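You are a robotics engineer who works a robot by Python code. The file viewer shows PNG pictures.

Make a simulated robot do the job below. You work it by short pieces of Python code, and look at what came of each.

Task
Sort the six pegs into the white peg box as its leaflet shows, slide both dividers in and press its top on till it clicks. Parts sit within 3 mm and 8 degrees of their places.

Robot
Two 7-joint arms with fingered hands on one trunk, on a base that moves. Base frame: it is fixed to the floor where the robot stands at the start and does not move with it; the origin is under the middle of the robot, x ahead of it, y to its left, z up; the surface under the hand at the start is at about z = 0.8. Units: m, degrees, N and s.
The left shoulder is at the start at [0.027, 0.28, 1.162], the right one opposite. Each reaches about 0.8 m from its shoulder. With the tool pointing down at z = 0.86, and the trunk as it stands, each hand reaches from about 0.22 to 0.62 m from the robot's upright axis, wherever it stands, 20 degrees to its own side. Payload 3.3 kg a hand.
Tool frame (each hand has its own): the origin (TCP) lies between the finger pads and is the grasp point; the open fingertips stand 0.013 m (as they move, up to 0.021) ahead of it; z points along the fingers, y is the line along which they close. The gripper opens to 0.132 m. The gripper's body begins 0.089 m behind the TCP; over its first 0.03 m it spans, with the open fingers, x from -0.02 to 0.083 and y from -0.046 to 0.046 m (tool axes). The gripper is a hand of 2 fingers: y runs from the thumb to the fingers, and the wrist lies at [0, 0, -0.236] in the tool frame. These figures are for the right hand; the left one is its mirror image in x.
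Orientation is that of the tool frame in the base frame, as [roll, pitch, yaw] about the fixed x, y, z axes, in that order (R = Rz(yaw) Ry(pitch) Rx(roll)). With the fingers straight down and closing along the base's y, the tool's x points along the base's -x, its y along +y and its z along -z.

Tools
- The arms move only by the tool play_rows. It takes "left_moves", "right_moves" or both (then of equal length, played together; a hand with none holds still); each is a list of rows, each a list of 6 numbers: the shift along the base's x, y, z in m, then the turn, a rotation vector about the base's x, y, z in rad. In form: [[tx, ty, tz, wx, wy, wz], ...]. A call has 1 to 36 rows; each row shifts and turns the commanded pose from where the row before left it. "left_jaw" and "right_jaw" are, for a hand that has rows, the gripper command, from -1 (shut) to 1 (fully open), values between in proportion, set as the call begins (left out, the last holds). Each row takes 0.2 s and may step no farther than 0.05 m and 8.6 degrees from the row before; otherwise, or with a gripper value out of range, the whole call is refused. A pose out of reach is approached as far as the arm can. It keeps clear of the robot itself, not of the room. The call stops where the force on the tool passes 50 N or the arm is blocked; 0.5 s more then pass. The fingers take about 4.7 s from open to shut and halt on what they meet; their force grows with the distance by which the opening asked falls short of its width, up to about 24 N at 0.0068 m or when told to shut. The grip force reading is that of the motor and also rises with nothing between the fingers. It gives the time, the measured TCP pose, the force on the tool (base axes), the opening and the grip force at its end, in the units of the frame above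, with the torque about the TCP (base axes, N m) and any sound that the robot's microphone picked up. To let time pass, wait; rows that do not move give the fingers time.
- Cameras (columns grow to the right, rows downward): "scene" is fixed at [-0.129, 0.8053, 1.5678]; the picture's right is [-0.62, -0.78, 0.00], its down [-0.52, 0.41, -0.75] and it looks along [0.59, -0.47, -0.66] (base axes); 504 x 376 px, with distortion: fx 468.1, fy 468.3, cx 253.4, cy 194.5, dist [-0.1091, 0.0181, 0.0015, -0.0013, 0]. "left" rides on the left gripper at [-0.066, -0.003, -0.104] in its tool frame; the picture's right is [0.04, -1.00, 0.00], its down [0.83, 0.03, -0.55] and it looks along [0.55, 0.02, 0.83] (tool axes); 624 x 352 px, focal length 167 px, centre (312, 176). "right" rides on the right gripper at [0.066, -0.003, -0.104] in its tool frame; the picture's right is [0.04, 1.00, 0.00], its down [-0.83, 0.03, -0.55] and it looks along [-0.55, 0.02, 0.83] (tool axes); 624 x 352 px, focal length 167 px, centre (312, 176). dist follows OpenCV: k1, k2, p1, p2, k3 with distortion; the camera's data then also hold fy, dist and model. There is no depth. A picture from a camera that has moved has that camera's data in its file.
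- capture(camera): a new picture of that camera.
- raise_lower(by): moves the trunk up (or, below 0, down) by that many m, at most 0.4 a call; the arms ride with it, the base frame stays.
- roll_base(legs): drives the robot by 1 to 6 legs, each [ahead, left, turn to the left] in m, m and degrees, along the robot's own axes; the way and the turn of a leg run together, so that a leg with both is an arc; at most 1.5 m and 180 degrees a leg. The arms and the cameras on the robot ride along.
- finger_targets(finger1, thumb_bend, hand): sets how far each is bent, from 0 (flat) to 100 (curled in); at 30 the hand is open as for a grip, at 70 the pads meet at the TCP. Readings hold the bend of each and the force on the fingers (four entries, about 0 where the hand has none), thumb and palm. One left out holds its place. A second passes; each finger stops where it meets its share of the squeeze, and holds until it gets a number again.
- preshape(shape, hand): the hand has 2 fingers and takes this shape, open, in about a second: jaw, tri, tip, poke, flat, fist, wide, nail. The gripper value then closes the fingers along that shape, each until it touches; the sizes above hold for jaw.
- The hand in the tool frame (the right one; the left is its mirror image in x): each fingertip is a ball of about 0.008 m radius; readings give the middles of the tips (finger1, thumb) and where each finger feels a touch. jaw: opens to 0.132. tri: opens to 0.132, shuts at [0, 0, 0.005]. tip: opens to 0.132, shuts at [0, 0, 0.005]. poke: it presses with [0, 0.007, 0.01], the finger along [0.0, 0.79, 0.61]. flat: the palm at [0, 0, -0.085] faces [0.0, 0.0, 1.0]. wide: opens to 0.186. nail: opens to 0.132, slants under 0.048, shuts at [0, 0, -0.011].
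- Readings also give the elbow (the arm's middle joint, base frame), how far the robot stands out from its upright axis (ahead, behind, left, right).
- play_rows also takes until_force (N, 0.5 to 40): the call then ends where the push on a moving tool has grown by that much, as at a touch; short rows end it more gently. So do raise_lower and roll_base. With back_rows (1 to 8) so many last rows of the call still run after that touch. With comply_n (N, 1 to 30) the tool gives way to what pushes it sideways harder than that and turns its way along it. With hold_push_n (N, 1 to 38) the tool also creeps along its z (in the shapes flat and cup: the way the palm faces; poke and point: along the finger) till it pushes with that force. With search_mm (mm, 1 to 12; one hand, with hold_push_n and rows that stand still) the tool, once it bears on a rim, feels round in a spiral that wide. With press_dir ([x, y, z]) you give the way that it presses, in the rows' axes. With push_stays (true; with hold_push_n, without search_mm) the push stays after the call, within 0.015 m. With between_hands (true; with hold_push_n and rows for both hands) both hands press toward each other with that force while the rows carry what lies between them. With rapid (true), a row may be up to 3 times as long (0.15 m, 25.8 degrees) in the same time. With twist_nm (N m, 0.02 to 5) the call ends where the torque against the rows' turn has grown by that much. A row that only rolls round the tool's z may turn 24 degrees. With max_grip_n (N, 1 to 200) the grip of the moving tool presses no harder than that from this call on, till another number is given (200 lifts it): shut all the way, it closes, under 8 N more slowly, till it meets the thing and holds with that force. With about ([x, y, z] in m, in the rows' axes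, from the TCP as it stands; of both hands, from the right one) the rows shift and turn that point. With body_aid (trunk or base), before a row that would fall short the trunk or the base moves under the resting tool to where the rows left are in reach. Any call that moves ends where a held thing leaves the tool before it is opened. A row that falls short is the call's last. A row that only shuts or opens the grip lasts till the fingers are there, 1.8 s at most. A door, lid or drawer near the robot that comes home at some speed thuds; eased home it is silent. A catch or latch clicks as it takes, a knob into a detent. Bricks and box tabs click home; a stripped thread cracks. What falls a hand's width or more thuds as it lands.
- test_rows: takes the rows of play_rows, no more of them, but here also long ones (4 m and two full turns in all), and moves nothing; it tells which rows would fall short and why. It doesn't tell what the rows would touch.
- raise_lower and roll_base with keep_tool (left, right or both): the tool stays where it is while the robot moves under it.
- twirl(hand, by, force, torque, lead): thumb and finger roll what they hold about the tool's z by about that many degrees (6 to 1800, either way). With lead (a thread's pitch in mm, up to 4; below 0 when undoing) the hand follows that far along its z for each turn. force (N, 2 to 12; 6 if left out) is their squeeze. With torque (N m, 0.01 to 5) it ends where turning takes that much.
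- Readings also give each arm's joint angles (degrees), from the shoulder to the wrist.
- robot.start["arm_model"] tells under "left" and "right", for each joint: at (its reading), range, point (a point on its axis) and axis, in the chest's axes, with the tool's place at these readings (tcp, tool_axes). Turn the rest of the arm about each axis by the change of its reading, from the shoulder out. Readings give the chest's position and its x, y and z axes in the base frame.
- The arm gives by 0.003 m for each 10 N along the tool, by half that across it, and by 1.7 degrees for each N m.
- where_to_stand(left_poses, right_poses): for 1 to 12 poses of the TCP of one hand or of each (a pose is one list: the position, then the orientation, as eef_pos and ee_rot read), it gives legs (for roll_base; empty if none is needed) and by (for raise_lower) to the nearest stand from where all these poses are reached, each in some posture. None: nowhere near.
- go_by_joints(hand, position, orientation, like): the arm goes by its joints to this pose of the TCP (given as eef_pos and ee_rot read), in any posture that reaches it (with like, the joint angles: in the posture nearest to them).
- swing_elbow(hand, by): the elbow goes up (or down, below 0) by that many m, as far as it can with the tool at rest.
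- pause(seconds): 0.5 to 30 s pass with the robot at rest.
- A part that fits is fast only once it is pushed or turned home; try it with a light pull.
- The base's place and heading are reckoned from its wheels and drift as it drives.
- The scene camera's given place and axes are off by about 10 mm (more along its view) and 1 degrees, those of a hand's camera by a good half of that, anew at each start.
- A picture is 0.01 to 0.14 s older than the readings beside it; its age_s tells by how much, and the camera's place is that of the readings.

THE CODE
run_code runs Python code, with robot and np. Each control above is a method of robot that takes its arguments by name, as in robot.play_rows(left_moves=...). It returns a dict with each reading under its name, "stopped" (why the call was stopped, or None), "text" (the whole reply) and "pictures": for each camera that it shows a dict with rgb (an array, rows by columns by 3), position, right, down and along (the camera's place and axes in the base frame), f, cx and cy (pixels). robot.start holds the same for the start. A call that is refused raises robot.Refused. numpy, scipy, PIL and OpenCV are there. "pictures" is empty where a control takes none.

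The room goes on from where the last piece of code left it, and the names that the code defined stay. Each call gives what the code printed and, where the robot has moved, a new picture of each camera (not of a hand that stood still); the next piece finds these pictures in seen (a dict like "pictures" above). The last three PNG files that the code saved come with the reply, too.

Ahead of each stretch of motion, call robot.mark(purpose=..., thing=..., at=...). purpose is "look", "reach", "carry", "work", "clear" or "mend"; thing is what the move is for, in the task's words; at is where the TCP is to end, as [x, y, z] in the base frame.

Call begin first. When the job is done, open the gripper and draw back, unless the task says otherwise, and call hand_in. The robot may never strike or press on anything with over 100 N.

Request:
begin()

```text
The code runs in /workdir/runs/start0.
t: 0.0
left_eef_pos: [0.3531, 0.2101, 1.0991]
left_ee_rot: [179.9, -0.2, -180.0]
left_ft_force: [-0.6, -0.5, 0.0]
left_wrist_torque: [-0.01, 0.03, 0.0]
left_grip_width: 0.1321
left_grip_force: 0.1
left_shape: jaw
left_bend: [30.0, 30.0]
left_finger forces: [0.0, 0.0, 0.1, 0.0, 0.0, 0.0]
left_fingertips: [[-0.0003, 0.0738, 0.0049], [0.0003, -0.0752, 0.0047]]
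left_joint angles: [145.1, 22.6, -111.2, 101.0, -83.7, 47.4, -108.3]
left_elbow: [0.2006, 0.3677, 1.3797]
right_eef_pos: [0.3941, -0.1083, 1.1331]
right_ee_rot: [-179.8, 0.0, -179.9]
right_ft_force: [-0.5, 1.0, 0.6]
right_wrist_torque: [0.01, 0.01, 0.03]
right_grip_width: 0.1323
right_grip_force: 0.0
right_shape: jaw
right_bend: [30.0, 30.0]
right_finger forces: [0.0, 0.0, 0.0, 0.0, 0.0, 0.1]
right_fingertips: [[0.0003, 0.0747, 0.0048], [0.0001, -0.0739, 0.0047]]
right_joint angles: [146.6, -5.5, -123.7, 67.5, -83.9, 63.6, 58.8]
right_elbow: [0.2067, -0.2277, 1.3858]
trunk travel left (down, up): [-0.444, 0.317]
robot x, y, heading: [-0.0014, -0.0008, -0.1]
stands out: [0.444, 0.28, 0.434, 0.338]
chest position: [0.0116, -0.0002, 1.1624]
chest axes: [[0.9992, 0.0, -0.0389], [0.0, 1.0, -0.0007], [0.0389, 0.0007, 0.9992]]
at 0 s; pictures: scene, right, left
```

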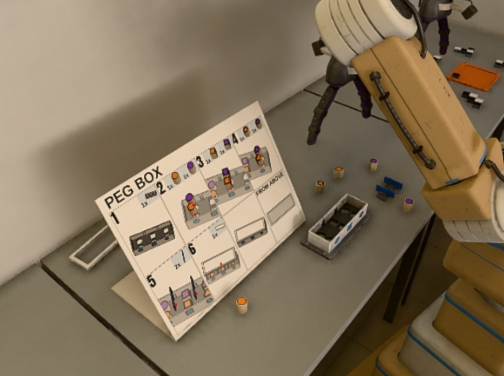

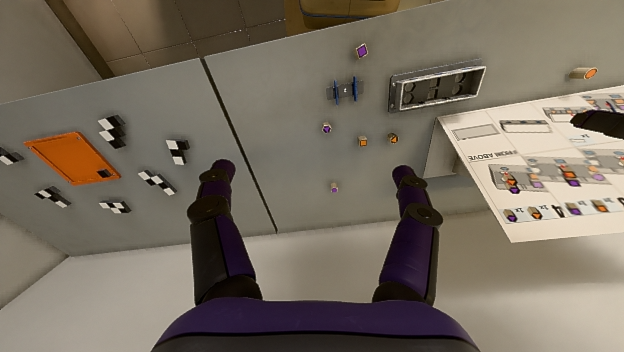

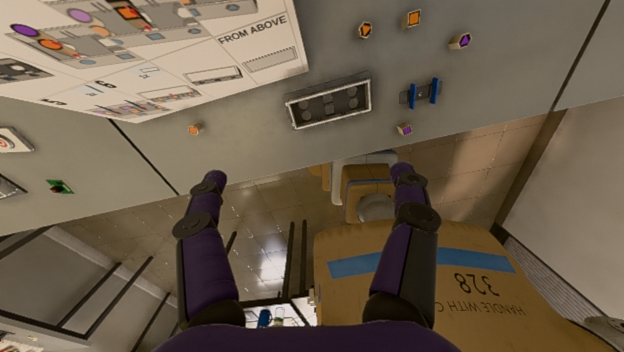

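```python
import numpy as np, cv2
from PIL import Image
print(robot.start.keys())
P=robot.start['pictures']
for k,p in P.items():
    print(k,{a:(b if a!='rgb' else b.shape) for a,b in p.items()})
    Image.fromarray(p['rgb']).save(f'{k}0.png')
def up(img,box,s,name):
    x0,y0,x1,y1=box
    im=Image.fromarray(img).crop(box).resize(((x1-x0)*s,(y1-y0)*s),Image.LANCZOS); im.save(name)
up(P['scene']['rgb'],(85,90,315,350),5,'a.png')
up(P['right']['rgb'],(300,20,624,260),4,'b.png')
up(P['left']['rgb'],(0,0,500,160),3,'c.png')
print(robot.start['arm_model'])
```

```text
dict_keys(['stopped', 'text', 't', 'left_eef_pos', 'left_ee_rot', 'left_ft_force', 'left_wrist_torque', 'left_grip_width', 'left_grip_force', 'left_shape', 'left_bend', 'left_finger forces', 'left_fingertips', 'left_joint angles', 'left_elbow', 'right_eef_pos', 'right_ee_rot', 'right_ft_force', 'right_wrist_torque', 'right_grip_width', 'right_grip_force', 'right_shape', 'right_bend', 'right_finger forces', 'right_fingertips', 'right_joint angles', 'right_elbow', 'trunk travel left (down, up)', 'robot x, y, heading', 'stands out', 'chest position', 'chest axes', 'pictures', 'arm_model'])
scene {'position': array([-0.129 ,  0.8053,  1.5678]), 'right': array([-0.6197, -0.7848,  0.    ]), 'down': array([-0.5156,  0.4071, -0.754 ]), 'along': array([ 0.5917, -0.4672, -0.6569]), 'f': 468.1, 'cx': 253.4, 'cy': 194.5, 'fy': 468.3, 'dist': array([-0.1091,  0.0181,  0.0015, -0.0013,  0.    ]), 'model': 'radial', 'age_s': 0.025, 'rgb': (376, 504, 3)}
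right {'position': array([ 0.3286, -0.1121,  1.2369]), 'right': array([-4.150e-02,  9.992e-01, -7.000e-04]), 'down': array([0.8333, 0.035 , 0.5517]), 'along': array([ 0.5513,  0.0223, -0.834 ]), 'f': 167.4, 'cx': 312.0, 'cy': 176.0, 'age_s': 0.037, 'rgb': (352, 624, 3)}
left {'position': array([0.4181, 0.2081, 1.2024]), 'right': array([-0.0395, -0.9992,  0.0025]), 'down': array([-0.8325,  0.0343,  0.553 ]), 'along': array([-0.5526,  0.0197, -0.8332]), 'f': 167.4, 'cx': 312.0, 'cy': 176.0, 'age_s': 0.023, 'rgb': (352, 624, 3)}
{'left': {'at': [145.07, 22.56, -111.22, 100.98, -83.69, 47.39, -108.29], 'range': [[-66.0, 170.0], [-23.0, 147.0], [-147.0, 147.0], [2.0, 144.0], [-84.0, 84.0], [-115.0, 115.0], [-172.0, 172.0]], 'point': [[0.0158, 0.2133, 0.001], [0.0158, 0.2793, 0.0011], [0.0618, 0.3128, 0.0674], [0.1832, 0.3665, 0.2246], [0.2782, 0.1907, 0.2345], [0.3295, 0.2071, 0.1886], [0.3318, 0.2072, 0.1337]], 'axis': [[0.0, -1.0, -0.0007], [-0.8218, -0.0005, 0.5697], [-0.5261, -0.3831, -0.7592], [0.687, 0.3347, -0.645], [-0.612, -0.2121, -0.7619], [-0.3139, 0.9494, -0.0121], [-0.0411, -0.0008, 0.9992]], 'slides': [False, False, False, False, False, False, False], 'tcp': [0.3392, 0.2073, -0.0475], 'tool_axes': [[-0.9992, -0.0003, -0.0411], [-0.0003, 1.0, 0.0008], [0.0411, 0.0008, -0.9992]]}, 'right': {'at': [146.58, -5.49, -123.7, 67.46, -83.93, 63.64, 58.81], 'range': [[-66.0, 170.0], [-23.0, 147.0], [-147.0, 147.0], [2.0, 144.0], [-84.0, 84.0], [-115.0, 115.0], [-172.0, 172.0]], 'point': [[0.0159, -0.215, 0.0007], [0.0159, -0.2811, 0.0006], [0.0635, -0.2728, 0.0734], [0.1866, -0.23, 0.2327], [0.3146, -0.0777, 0.254], [0.3701, -0.1106, 0.2249], [0.3724, -0.1106, 0.1699]], 'axis': [[0.0, -1.0, -0.0007], [0.8366, 0.0004, -0.5478], [0.5453, 0.0951, 0.8328], [-0.7251, 0.552, 0.4117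], [0.3424, -0.2297, 0.911], [0.5175, 0.8554, 0.0212], [0.0413, -0.0002, -0.9991]], 'slides': [False, False, False, False, False, False, False], 'tcp': [0.3798, -0.1106, -0.0113], 'tool_axes': [[-0.9991, 0.0, -0.0413], [0.0, 1.0, -0.0002], [0.0413, -0.0002, -0.9991]]}}
at 0 s; pictures: a.png, b.png, c.png
```

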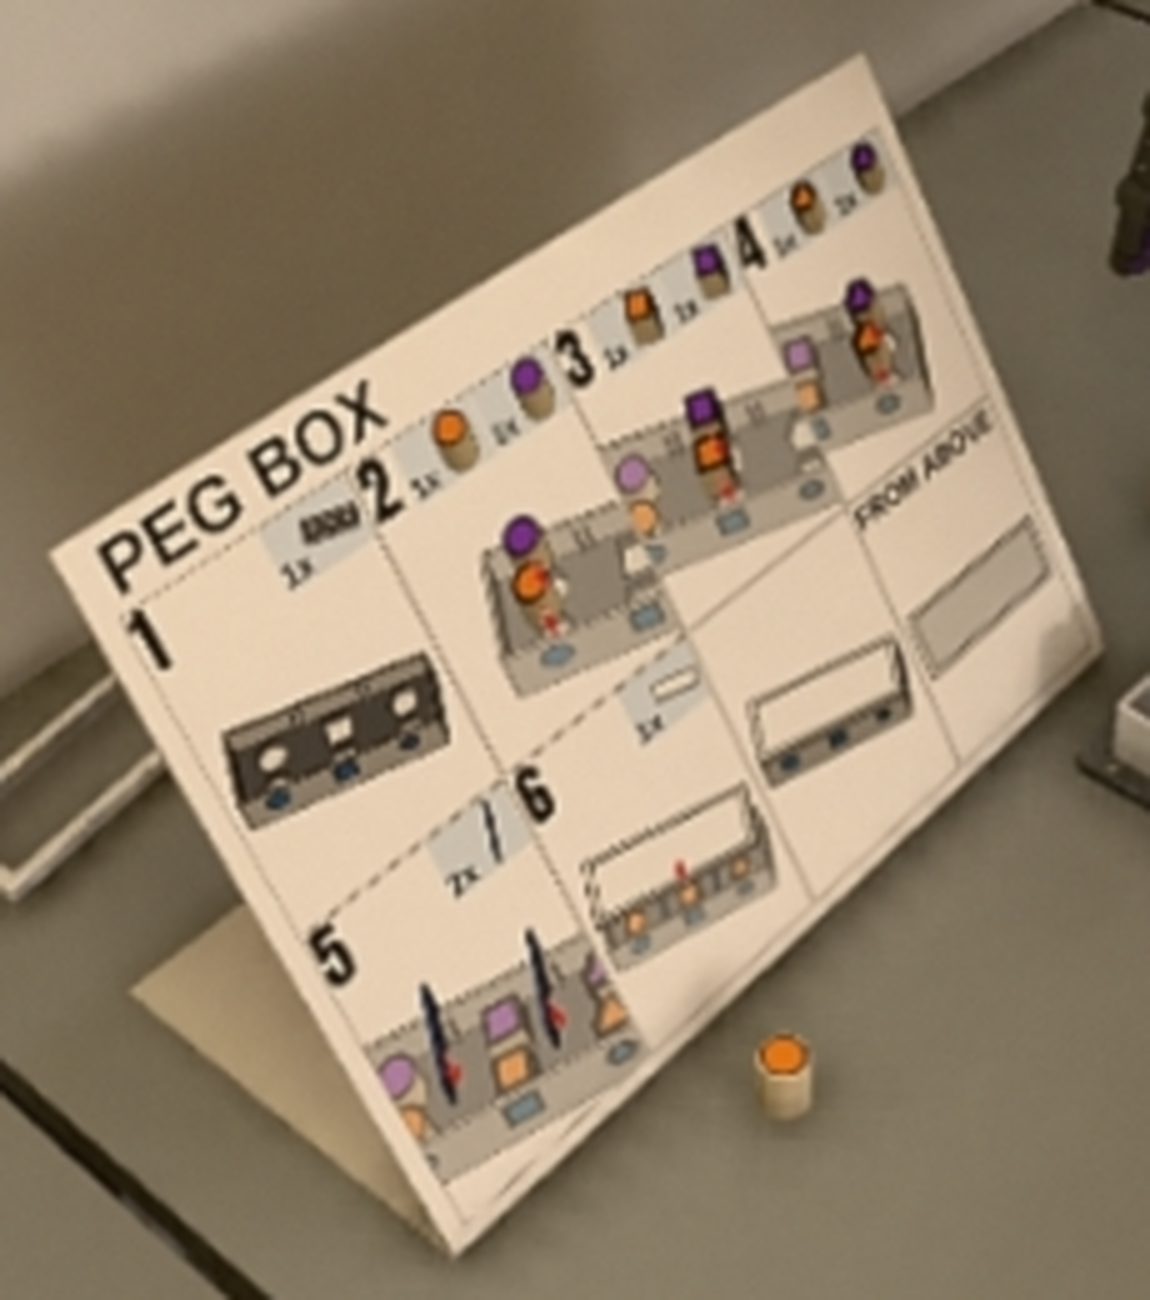

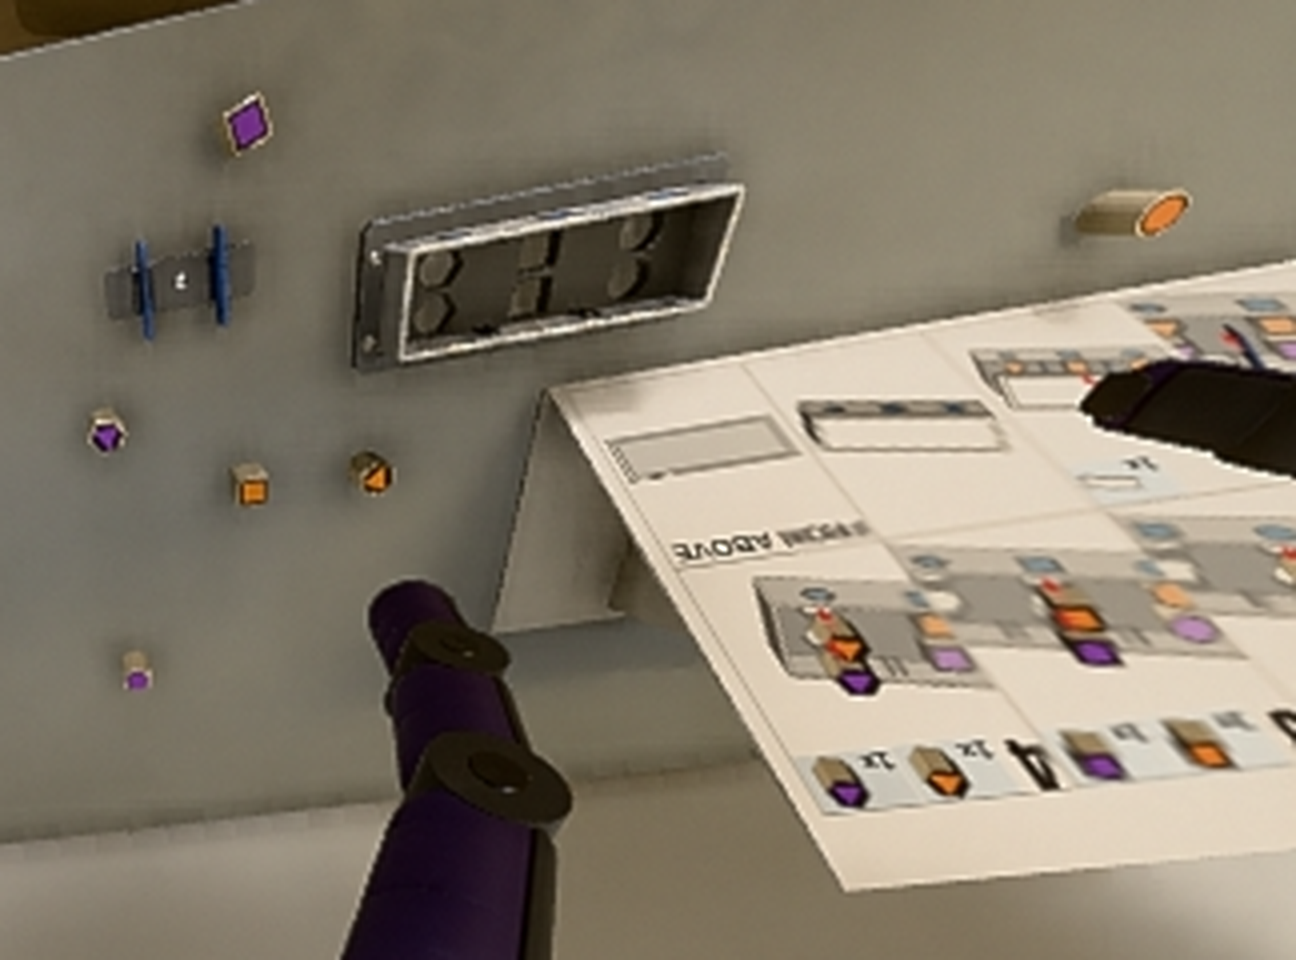

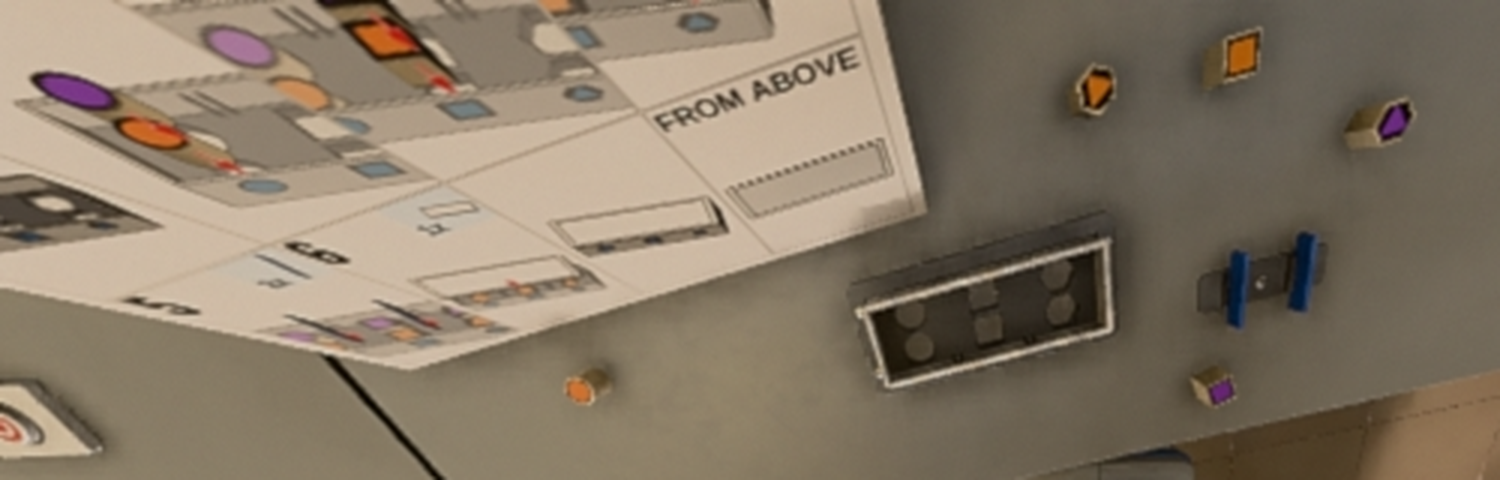

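```python
def ray(p,u,v):
    if 'dist' in p and p.get('dist') is not None:
        K=np.array([[p['f'],0,p['cx']],[0,p.get('fy',p['f']),p['cy']],[0,0,1]])
        x,y=cv2.undistortPoints(np.array([[[u,v]]],float),K,np.array(p['dist'],float))[0,0]
    else:
        x=(u-p['cx'])/p['f']; y=(v-p['cy'])/p['f']
    d=np.array(p['along'])+x*np.array(p['right'])+y*np.array(p['down'])
    return np.array(p['position']),d/np.linalg.norm(d)
def onz(p,u,v,z):
    o,d=ray(p,u,v); return o+d*(z-o[2])/d[2]
def proj(p,X):
    X=np.atleast_2d(X)-np.array(p['position'])
    x=X@np.array(p['right']);y=X@np.array(p['down']);z=X@np.array(p['along'])
    x=x/z;y=y/z
    if p.get('dist') is not None:
        k1,k2,p1,p2,k3=p['dist'];r2=x*x+y*y;s=1+k1*r2+k2*r2**2+k3*r2**3
        x,y=x*s+2*p1*x*y+p2*(r2+2*x*x),y*s+p1*(r2+2*y*y)+2*p2*x*y
    return np.stack([p['cx']+p['f']*x,p['cy']+p.get('fy',p['f'])*y],1)
def tri(obs):
    A=np.zeros((3,3));b=np.zeros(3);R=[]
    for p,u,v in obs:
        o,d=ray(p,u,v);M=np.eye(3)-np.outer(d,d);A+=M;b+=M@o;R.append((o,M))
    X=np.linalg.solve(A,b)
    return X,[round(float(np.linalg.norm(M@(X-o))),4) for o,M in R]
np.set_printoptions(precision=4,suppress=True)
S,Rr,L=P['scene'],P['right'],P['left']
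def bb(x,y): return (300+x/4,20+y/4)
def cc(x,y): return (x/3,y/3)
pts={'o_round':(bb(1163,213),cc(580,390),(241.6,301.3)),
'p_sq':(bb(248,123),cc(1219,391),(409,201.5)),
'p_hex':(bb(106,436),cc(1396,120),(374,161.5)),
'o_sq':(bb(253,491),cc(1242,54),(338.5,169.5)),
'o_hex':(bb(376,478),cc(1098,87),(320,183.5))}
for k,(a,b,c) in pts.items():
    print(k,tri([(Rr,*a),(L,*b)]),tri([(Rr,*a),(L,*b),(S,*c)]))
print('p_round',onz(Rr,*bb(138,681),0.83))
for a,b in [(bb(743,186),cc(888,387)),(bb(408,250),cc(1112,332)),(bb(400,358),cc(1108,238)),(bb(709,306),cc(859,312))]:
    print(tri([(Rr,*a),(L,*b)]))
print('leaflet', tri([(Rr,*bb(549,391)),(L,*cc(927,212)),(S,305.5,220)]), tri([(L,*cc(412,370)),(S,176,341)]), tri([(Rr,*bb(846,889)),(S,257.6,100.7)]))
up(S['rgb'],(280,140,440,270),7,'a.png')
up(S['rgb'],(50,200,170,320),8,'b.png')
up(Rr['rgb'],(0,90,220,240),5,'c.png')
```

```text
o_round (array([0.3124, 0.4767, 0.8268]), [0.0072, 0.0072]) (array([0.3115, 0.4847, 0.8196]), [0.0072, 0.0078, 0.0014])
p_sq (array([ 0.2915, -0.01  ,  0.8189]), [0.0093, 0.0093]) (array([ 0.2917, -0.0097,  0.8181]), [0.0091, 0.0095, 0.0008])
p_hex (array([ 0.4515, -0.0687,  0.8239]), [0.008, 0.008]) (array([ 0.4527, -0.0688,  0.8185]), [0.0084, 0.0083, 0.0028])
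o_sq (array([0.4844, 0.0305, 0.8224]), [0.0079, 0.0079]) (array([0.4865, 0.0317, 0.8174]), [0.0076, 0.0088, 0.0033])
o_hex (array([0.4733, 0.1092, 0.8206]), [0.0075, 0.0075]) (array([0.4752, 0.1108, 0.8168]), [0.007, 0.0085, 0.0029])
p_round [ 0.6474 -0.0296  0.83  ]
(array([0.3084, 0.2445, 0.8316]), [0.0086, 0.0086])
(array([0.342 , 0.0834, 0.8312]), [0.0098, 0.0098])
(array([0.3978, 0.0955, 0.8316]), [0.0075, 0.0075])
(array([0.3622, 0.2592, 0.8322]), [0.0097, 0.0097])
leaflet (array([0.418 , 0.214 , 0.7963]), [0.0094, 0.0096, 0.0022]) (array([0.3219, 0.6269, 0.8031]), [0.0035, 0.0035]) (array([0.5688, 0.243 , 1.0579]), [0.0008, 0.0008])
at 0 s; pictures: a.png, b.png, c.png
```

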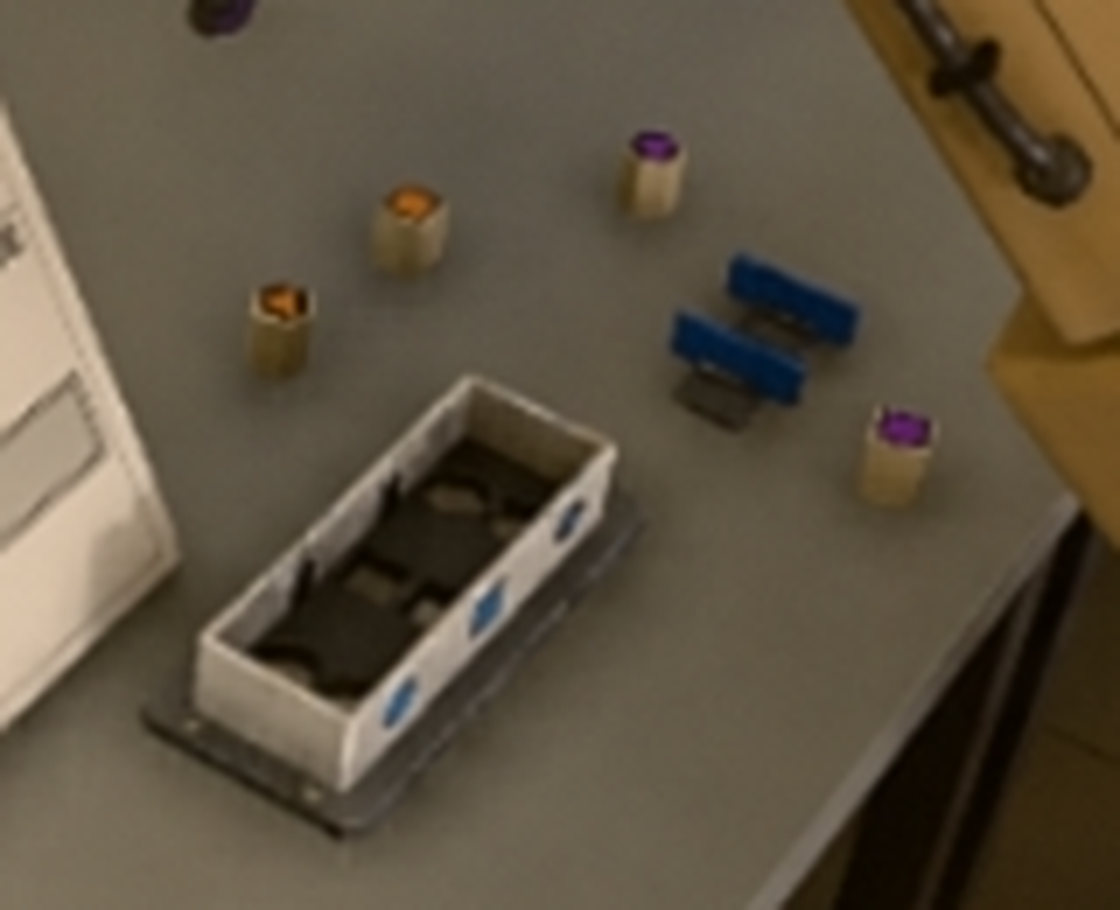

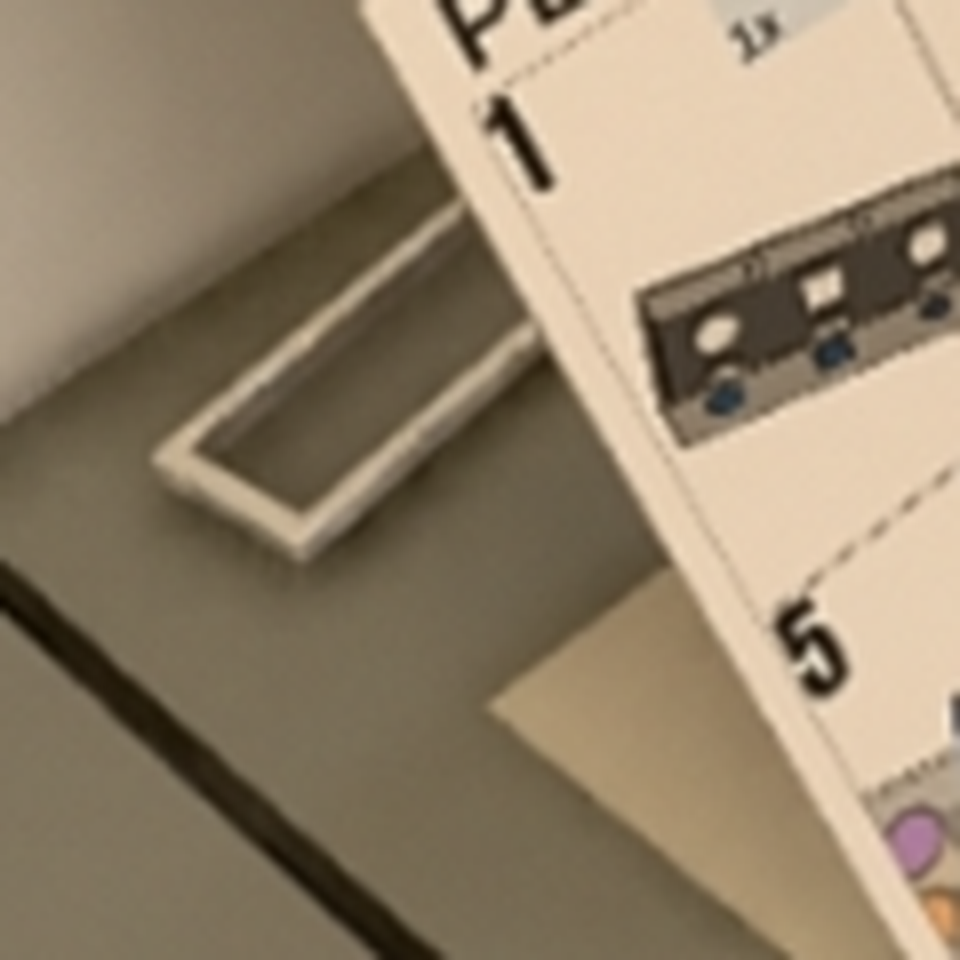

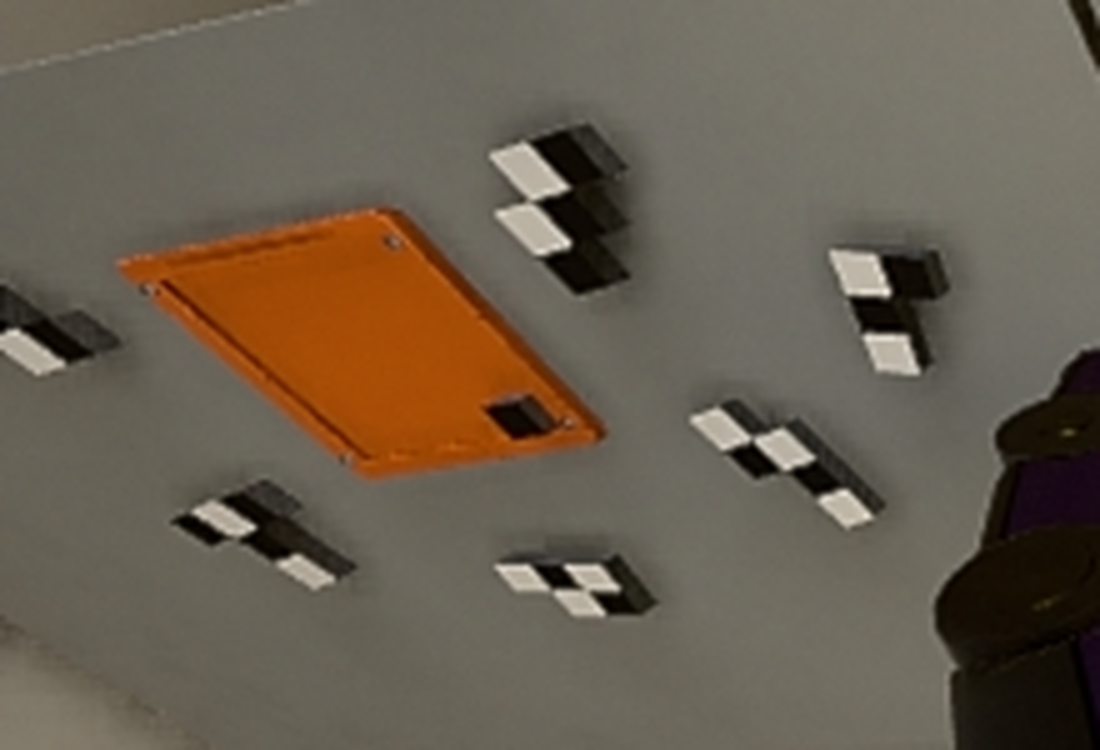

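```python
from scipy.spatial.transform import Rotation as Ro
from PIL import ImageDraw
def pose(r,h): return np.array(r[h+'_eef_pos']),Ro.from_euler('xyz',r[h+'_ee_rot'],degrees=True).as_matrix()
def view(p,box,s,name,pts=None,circ=None,lines=None,gain=1.0,gamma=1.0,grid=0):
    x0,y0,x1,y1=box
    a=np.clip(((p['rgb']/255.)**gamma)*gain,0,1)
    im=Image.fromarray((a*255).astype(np.uint8)).crop(box).resize(((x1-x0)*s,(y1-y0)*s),Image.BICUBIC)
    d=ImageDraw.Draw(im)
    T=lambda u,v:((u-x0+0.5)*s,(v-y0+0.5)*s)
    if grid:
        for u in range((x0//grid+1)*grid,x1,grid):
            x,_=T(u,0); d.line([(x,0),(x,6)],fill=(255,255,0)); d.text((x+2,6),str(u),fill=(255,255,0))
        for v in range((y0//grid+1)*grid,y1,grid):
            _,y=T(0,v); d.line([(0,y),(6,y)],fill=(255,255,0)); d.text((8,y-5),str(v),fill=(255,255,0))
    for q in (pts if pts is not None else []):
        x,y=T(*q); d.line([(x-4,y),(x+4,y)],fill=(0,255,0)); d.line([(x,y-4),(x,y+4)],fill=(0,255,0))
    for l in (lines or []):
        d.line([T(*q) for q in l],fill=(0,255,255))
    im.save(name); return im
def sphere_outline(p,C,r):
    o=np.array(p['position']);d=C-o;D=np.linalg.norm(d);d/=D
    a=np.cross(d,[0.3,0.5,0.1]);a/=np.linalg.norm(a);b=np.cross(d,a)
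    t=np.linspace(0,2*np.pi,40)
    rr=r*np.sqrt(1-(r/D)**2);c=o+d*(D-r*r/D)
    return proj(p,c+rr*(np.outer(np.cos(t),a)+np.outer(np.sin(t),b)))
st=robot.start
tips={}
for h in ['left','right']:
    t,R=pose(st,h); tips[h]=[t+R@np.array(f) for f in st[h+'_fingertips']]
    p=P[h]
    print(h,R.T@(p['position']-t),R.T@p['right'],R.T@p['down'],R.T@p['along'])
al=tips['left']+tips['right']
view(Rr,(180,100,624,230),3,'a.png',lines=[sphere_outline(Rr,c,0.008) for c in al[1:]],gamma=0.6,grid=20)
view(L,(170,140,450,260),5,'b.png',lines=[sphere_outline(L,c,0.008) for c in al[:2]],gamma=0.6,grid=20)
view(S,(290,0,504,160),6,'c.png',lines=[sphere_outline(S,c,0.008) for c in al],gamma=0.6,grid=20)
for n,(u,v) in {'lidA':(50+152/8,200+458/8),'lidB':(50+302/8,200+548/8),'lid_far_occl':(50+465/8,200+200/8),'lid_near_occl':(50+540/8,200+335/8)}.items(): print(n,onz(S,u,v,0.80))
print('stand foot',onz(S,50+486/8,200+707/8,0.79))
print('table edge',onz(S,433,211,0.79),onz(S,310,374,0.79),onz(Rr,200,57,0.79),onz(Rr,0,104,0.79), onz(L,178,196,0.79))
print('back',onz(S,0,290,0.79),onz(S,303,90,0.79))
print('leaflet TL',onz(S,95,200.5,1.058))
```

```text
left [-0.0646 -0.0018 -0.1035] [ 0.0395 -0.9992 -0.0041] [ 0.8344  0.0353 -0.55  ] [0.5497 0.0182 0.8352]
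right [ 0.0655 -0.004  -0.1038] [ 0.0398  0.9993 -0.0028] [-0.8334  0.0316 -0.5518] [-0.5513  0.0242  0.8339]
lidA [0.6492 0.7069 0.8   ]
lidB [0.5933 0.6866 0.8   ]
lid_far_occl [0.6884 0.5938 0.8   ]
lid_near_occl [0.6251 0.6004 0.8   ]
stand foot [0.5224 0.6686 0.79  ]
table edge [ 0.2478 -0.0584  0.79  ] [0.1283 0.4737 0.79  ] [ 0.3237 -0.3568  0.79  ] [ 0.4415 -0.8869  0.79  ] [0.0854 0.6497 0.79  ]
back [0.6626 0.8609 0.79  ] [ 0.8949 -0.2205  0.79  ]
leaflet TL [0.4807 0.6574 1.058 ]
at 0 s; pictures: a.png, b.png, c.png
```

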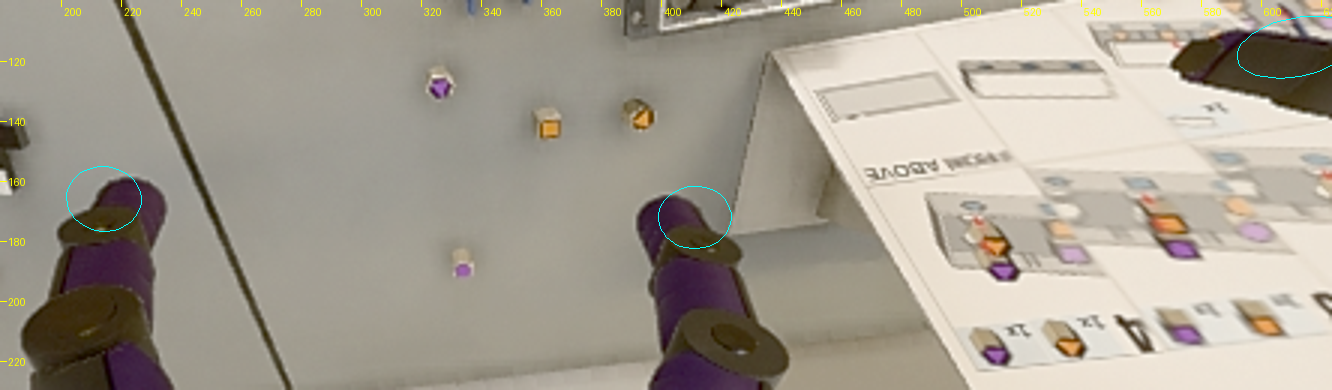

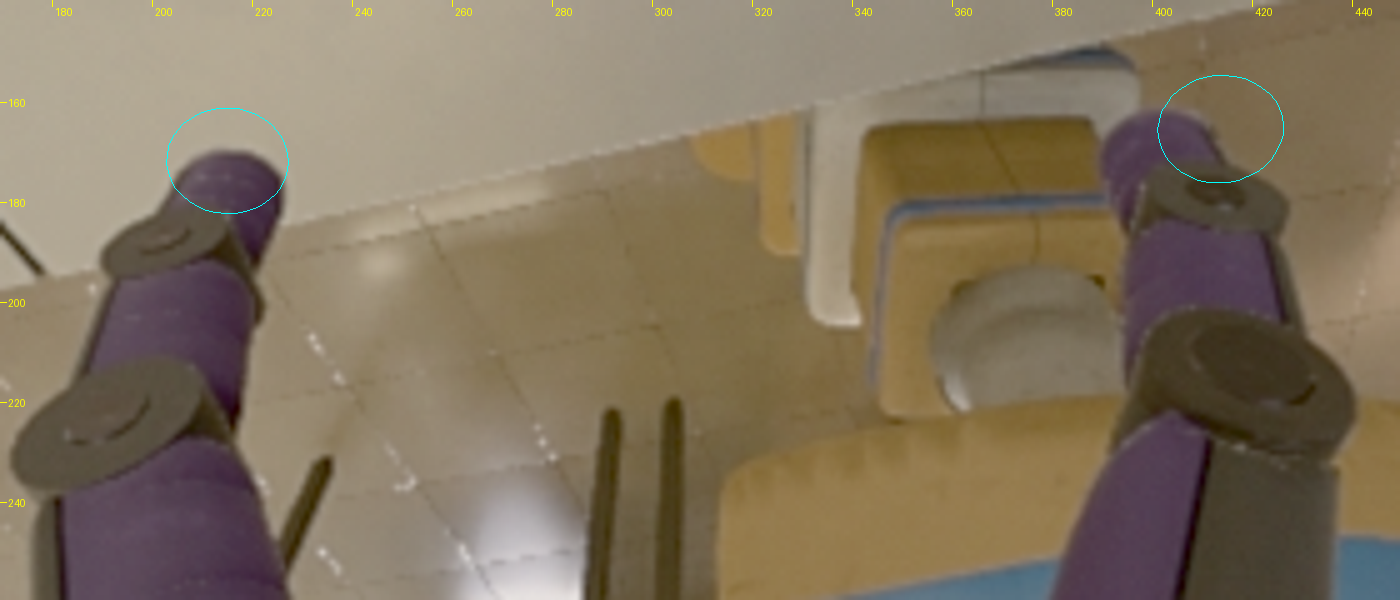

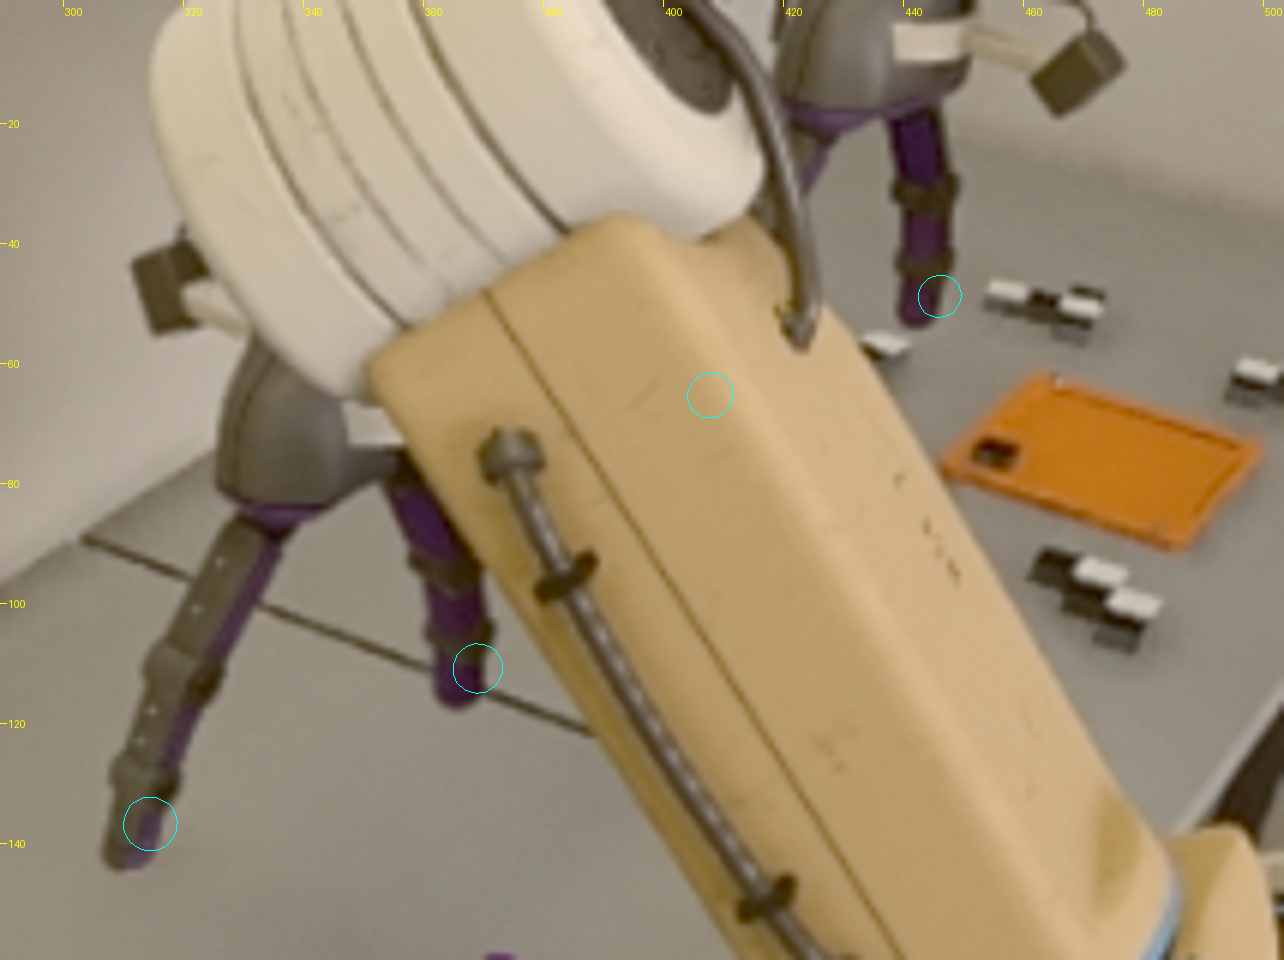

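```python
def capavg(cam,n=4):
    ps=[robot.capture(camera=cam) for i in range(n)]
    p=dict(ps[-1]['pictures'][cam])
    p['rgb']=np.mean([q['pictures'][cam]['rgb'].astype(float) for q in ps],0)
    return p,ps[-1]
R0,r_=capavg('right');L0,_=capavg('left');S0,_=capavg('scene')
print(r_['text']); print(R0['position'],Rr['position'])
view(R0,(310,35,500,155),8,'a.png',gamma=0.7,grid=10)
view(L0,(278,5,480,140),8,'b.png',gamma=0.7,grid=10)
view(S0,(290,150,425,265),10,'c.png',gamma=0.7,grid=10)
```

```text
taken
[ 0.3286 -0.1121  1.2369] [ 0.3286 -0.1121  1.2369]
at 0 s; pictures: a.png, b.png, c.png
```

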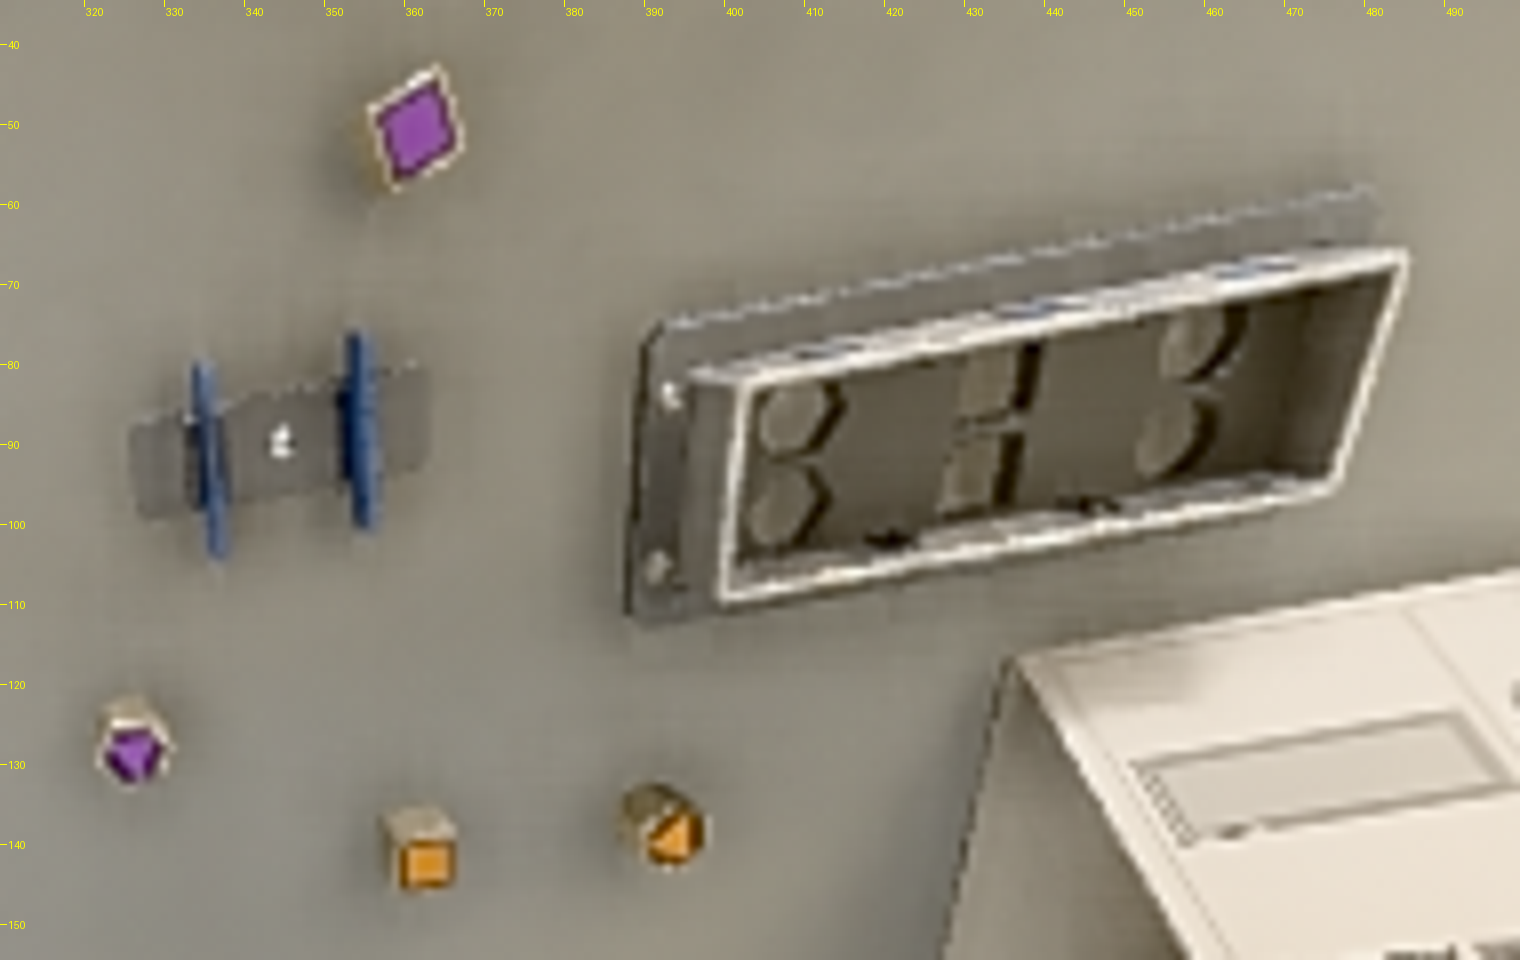

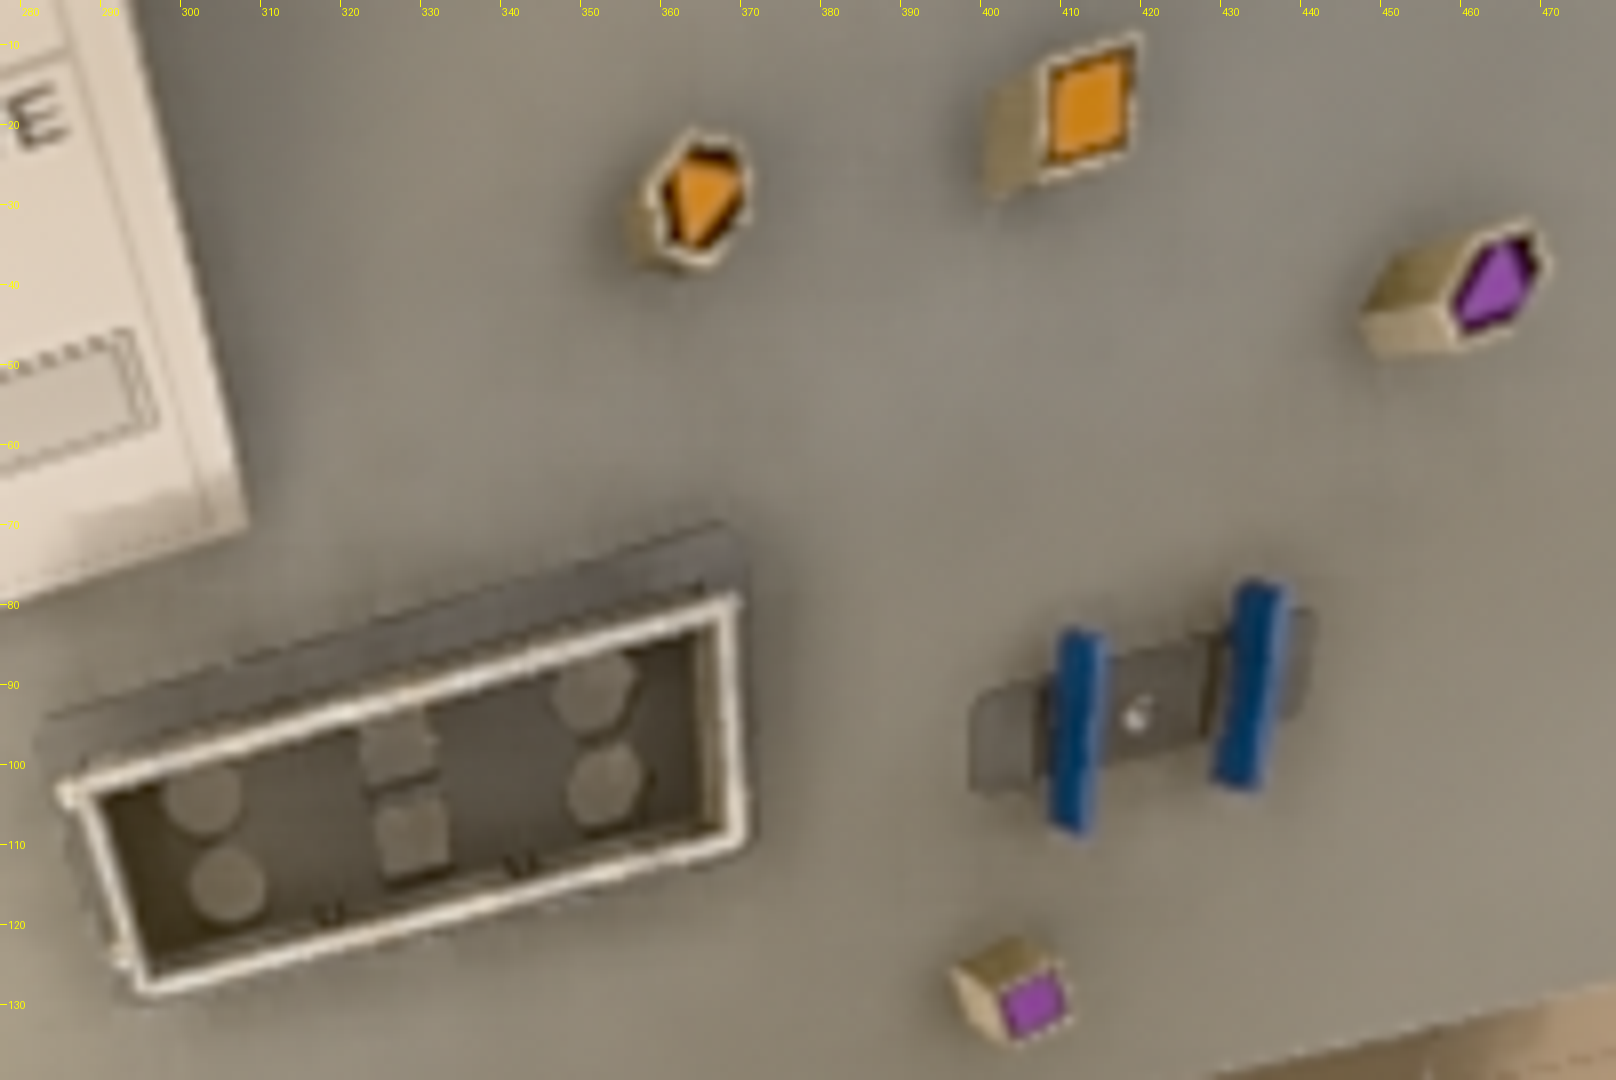

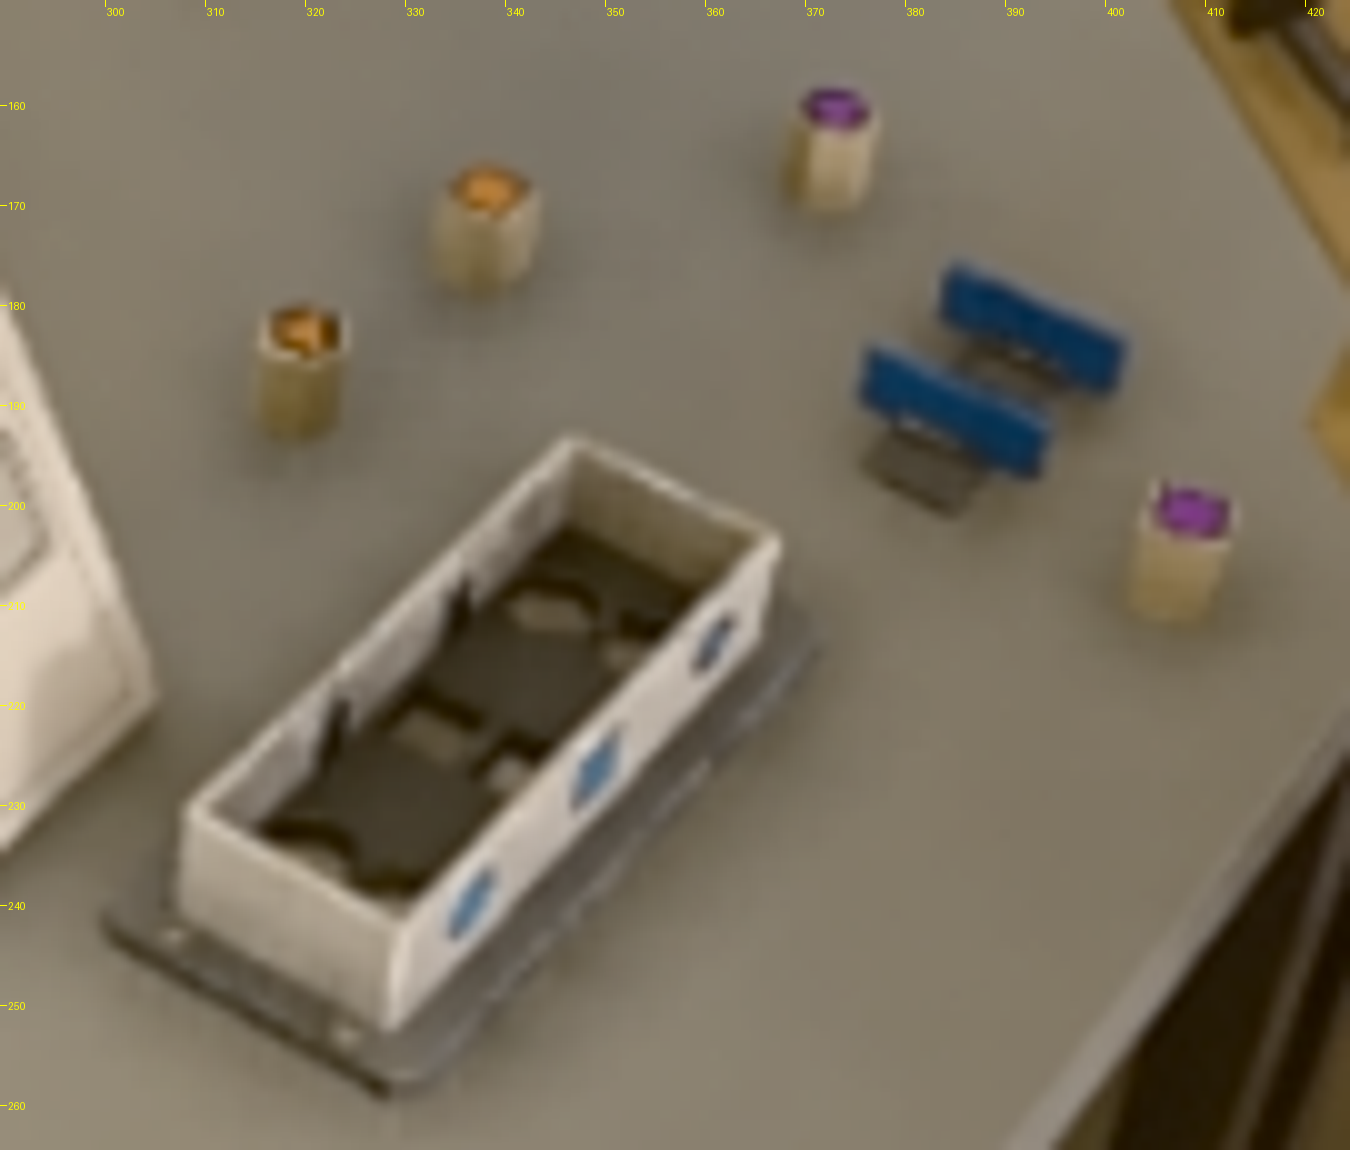

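```python
from scipy.optimize import least_squares
def view(p,box,s,name,pts=None,lines=None,gain=1.0,gamma=0.7,grid=10):
    x0,y0,x1,y1=[int(v) for v in box];box=(x0,y0,x1,y1)
    a=np.clip(((p['rgb']/255.)**gamma)*gain,0,1)
    im=Image.fromarray((a*255).astype(np.uint8)).crop(box).resize(((x1-x0)*s,(y1-y0)*s),Image.BICUBIC)
    d=ImageDraw.Draw(im)
    T=lambda u,v:((u-x0)*s,(v-y0)*s)
    if grid:
        for u in range((x0//grid+1)*grid,x1,grid):
            x,_=T(u,0); d.line([(x,0),(x,6)],fill=(255,255,0)); d.text((x+2,6),str(u),fill=(255,255,0))
        for v in range((y0//grid+1)*grid,y1,grid):
            _,y=T(0,v); d.line([(0,y),(6,y)],fill=(255,255,0)); d.text((8,y-5),str(v),fill=(255,255,0))
    for q in (pts if pts is not None else []):
        x,y=T(*q); d.line([(x-4,y),(x+4,y)],fill=(0,255,0)); d.line([(x,y-4),(x,y+4)],fill=(0,255,0))
    for l in (lines or []):
        d.line([T(*q) for q in l],fill=(0,255,255))
    if name: im.save(name)
    return im
def hcat(ims,name):
    W=sum(i.width for i in ims);H=max(i.height for i in ims);o=Image.new('RGB',(W,H));x=0
    for i in ims:o.paste(i,(x,0));x+=i.width
    o.save(name)
hcat([view(R0,(560,55,610,95),10,None),view(L0,(175,110,215,150),10,None),view(S0,(220,285,260,325),10,None)],'a.png')
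hcat([view(R0,(315,165,355,205),10,None),view(R0,(490,220,530,260),10,None),view(S0,(240,85,280,125),10,None)],'b.png')
hcat([view(L0,(120,105,160,145),10,None),view(S0,(155,320,195,360),10,None),view(S0,(285,70,325,110),10,None),view(R0,(255,215,295,255),10,None)],'c.png')
```

```text
at 0 s; pictures: a.png, b.png, c.png
```

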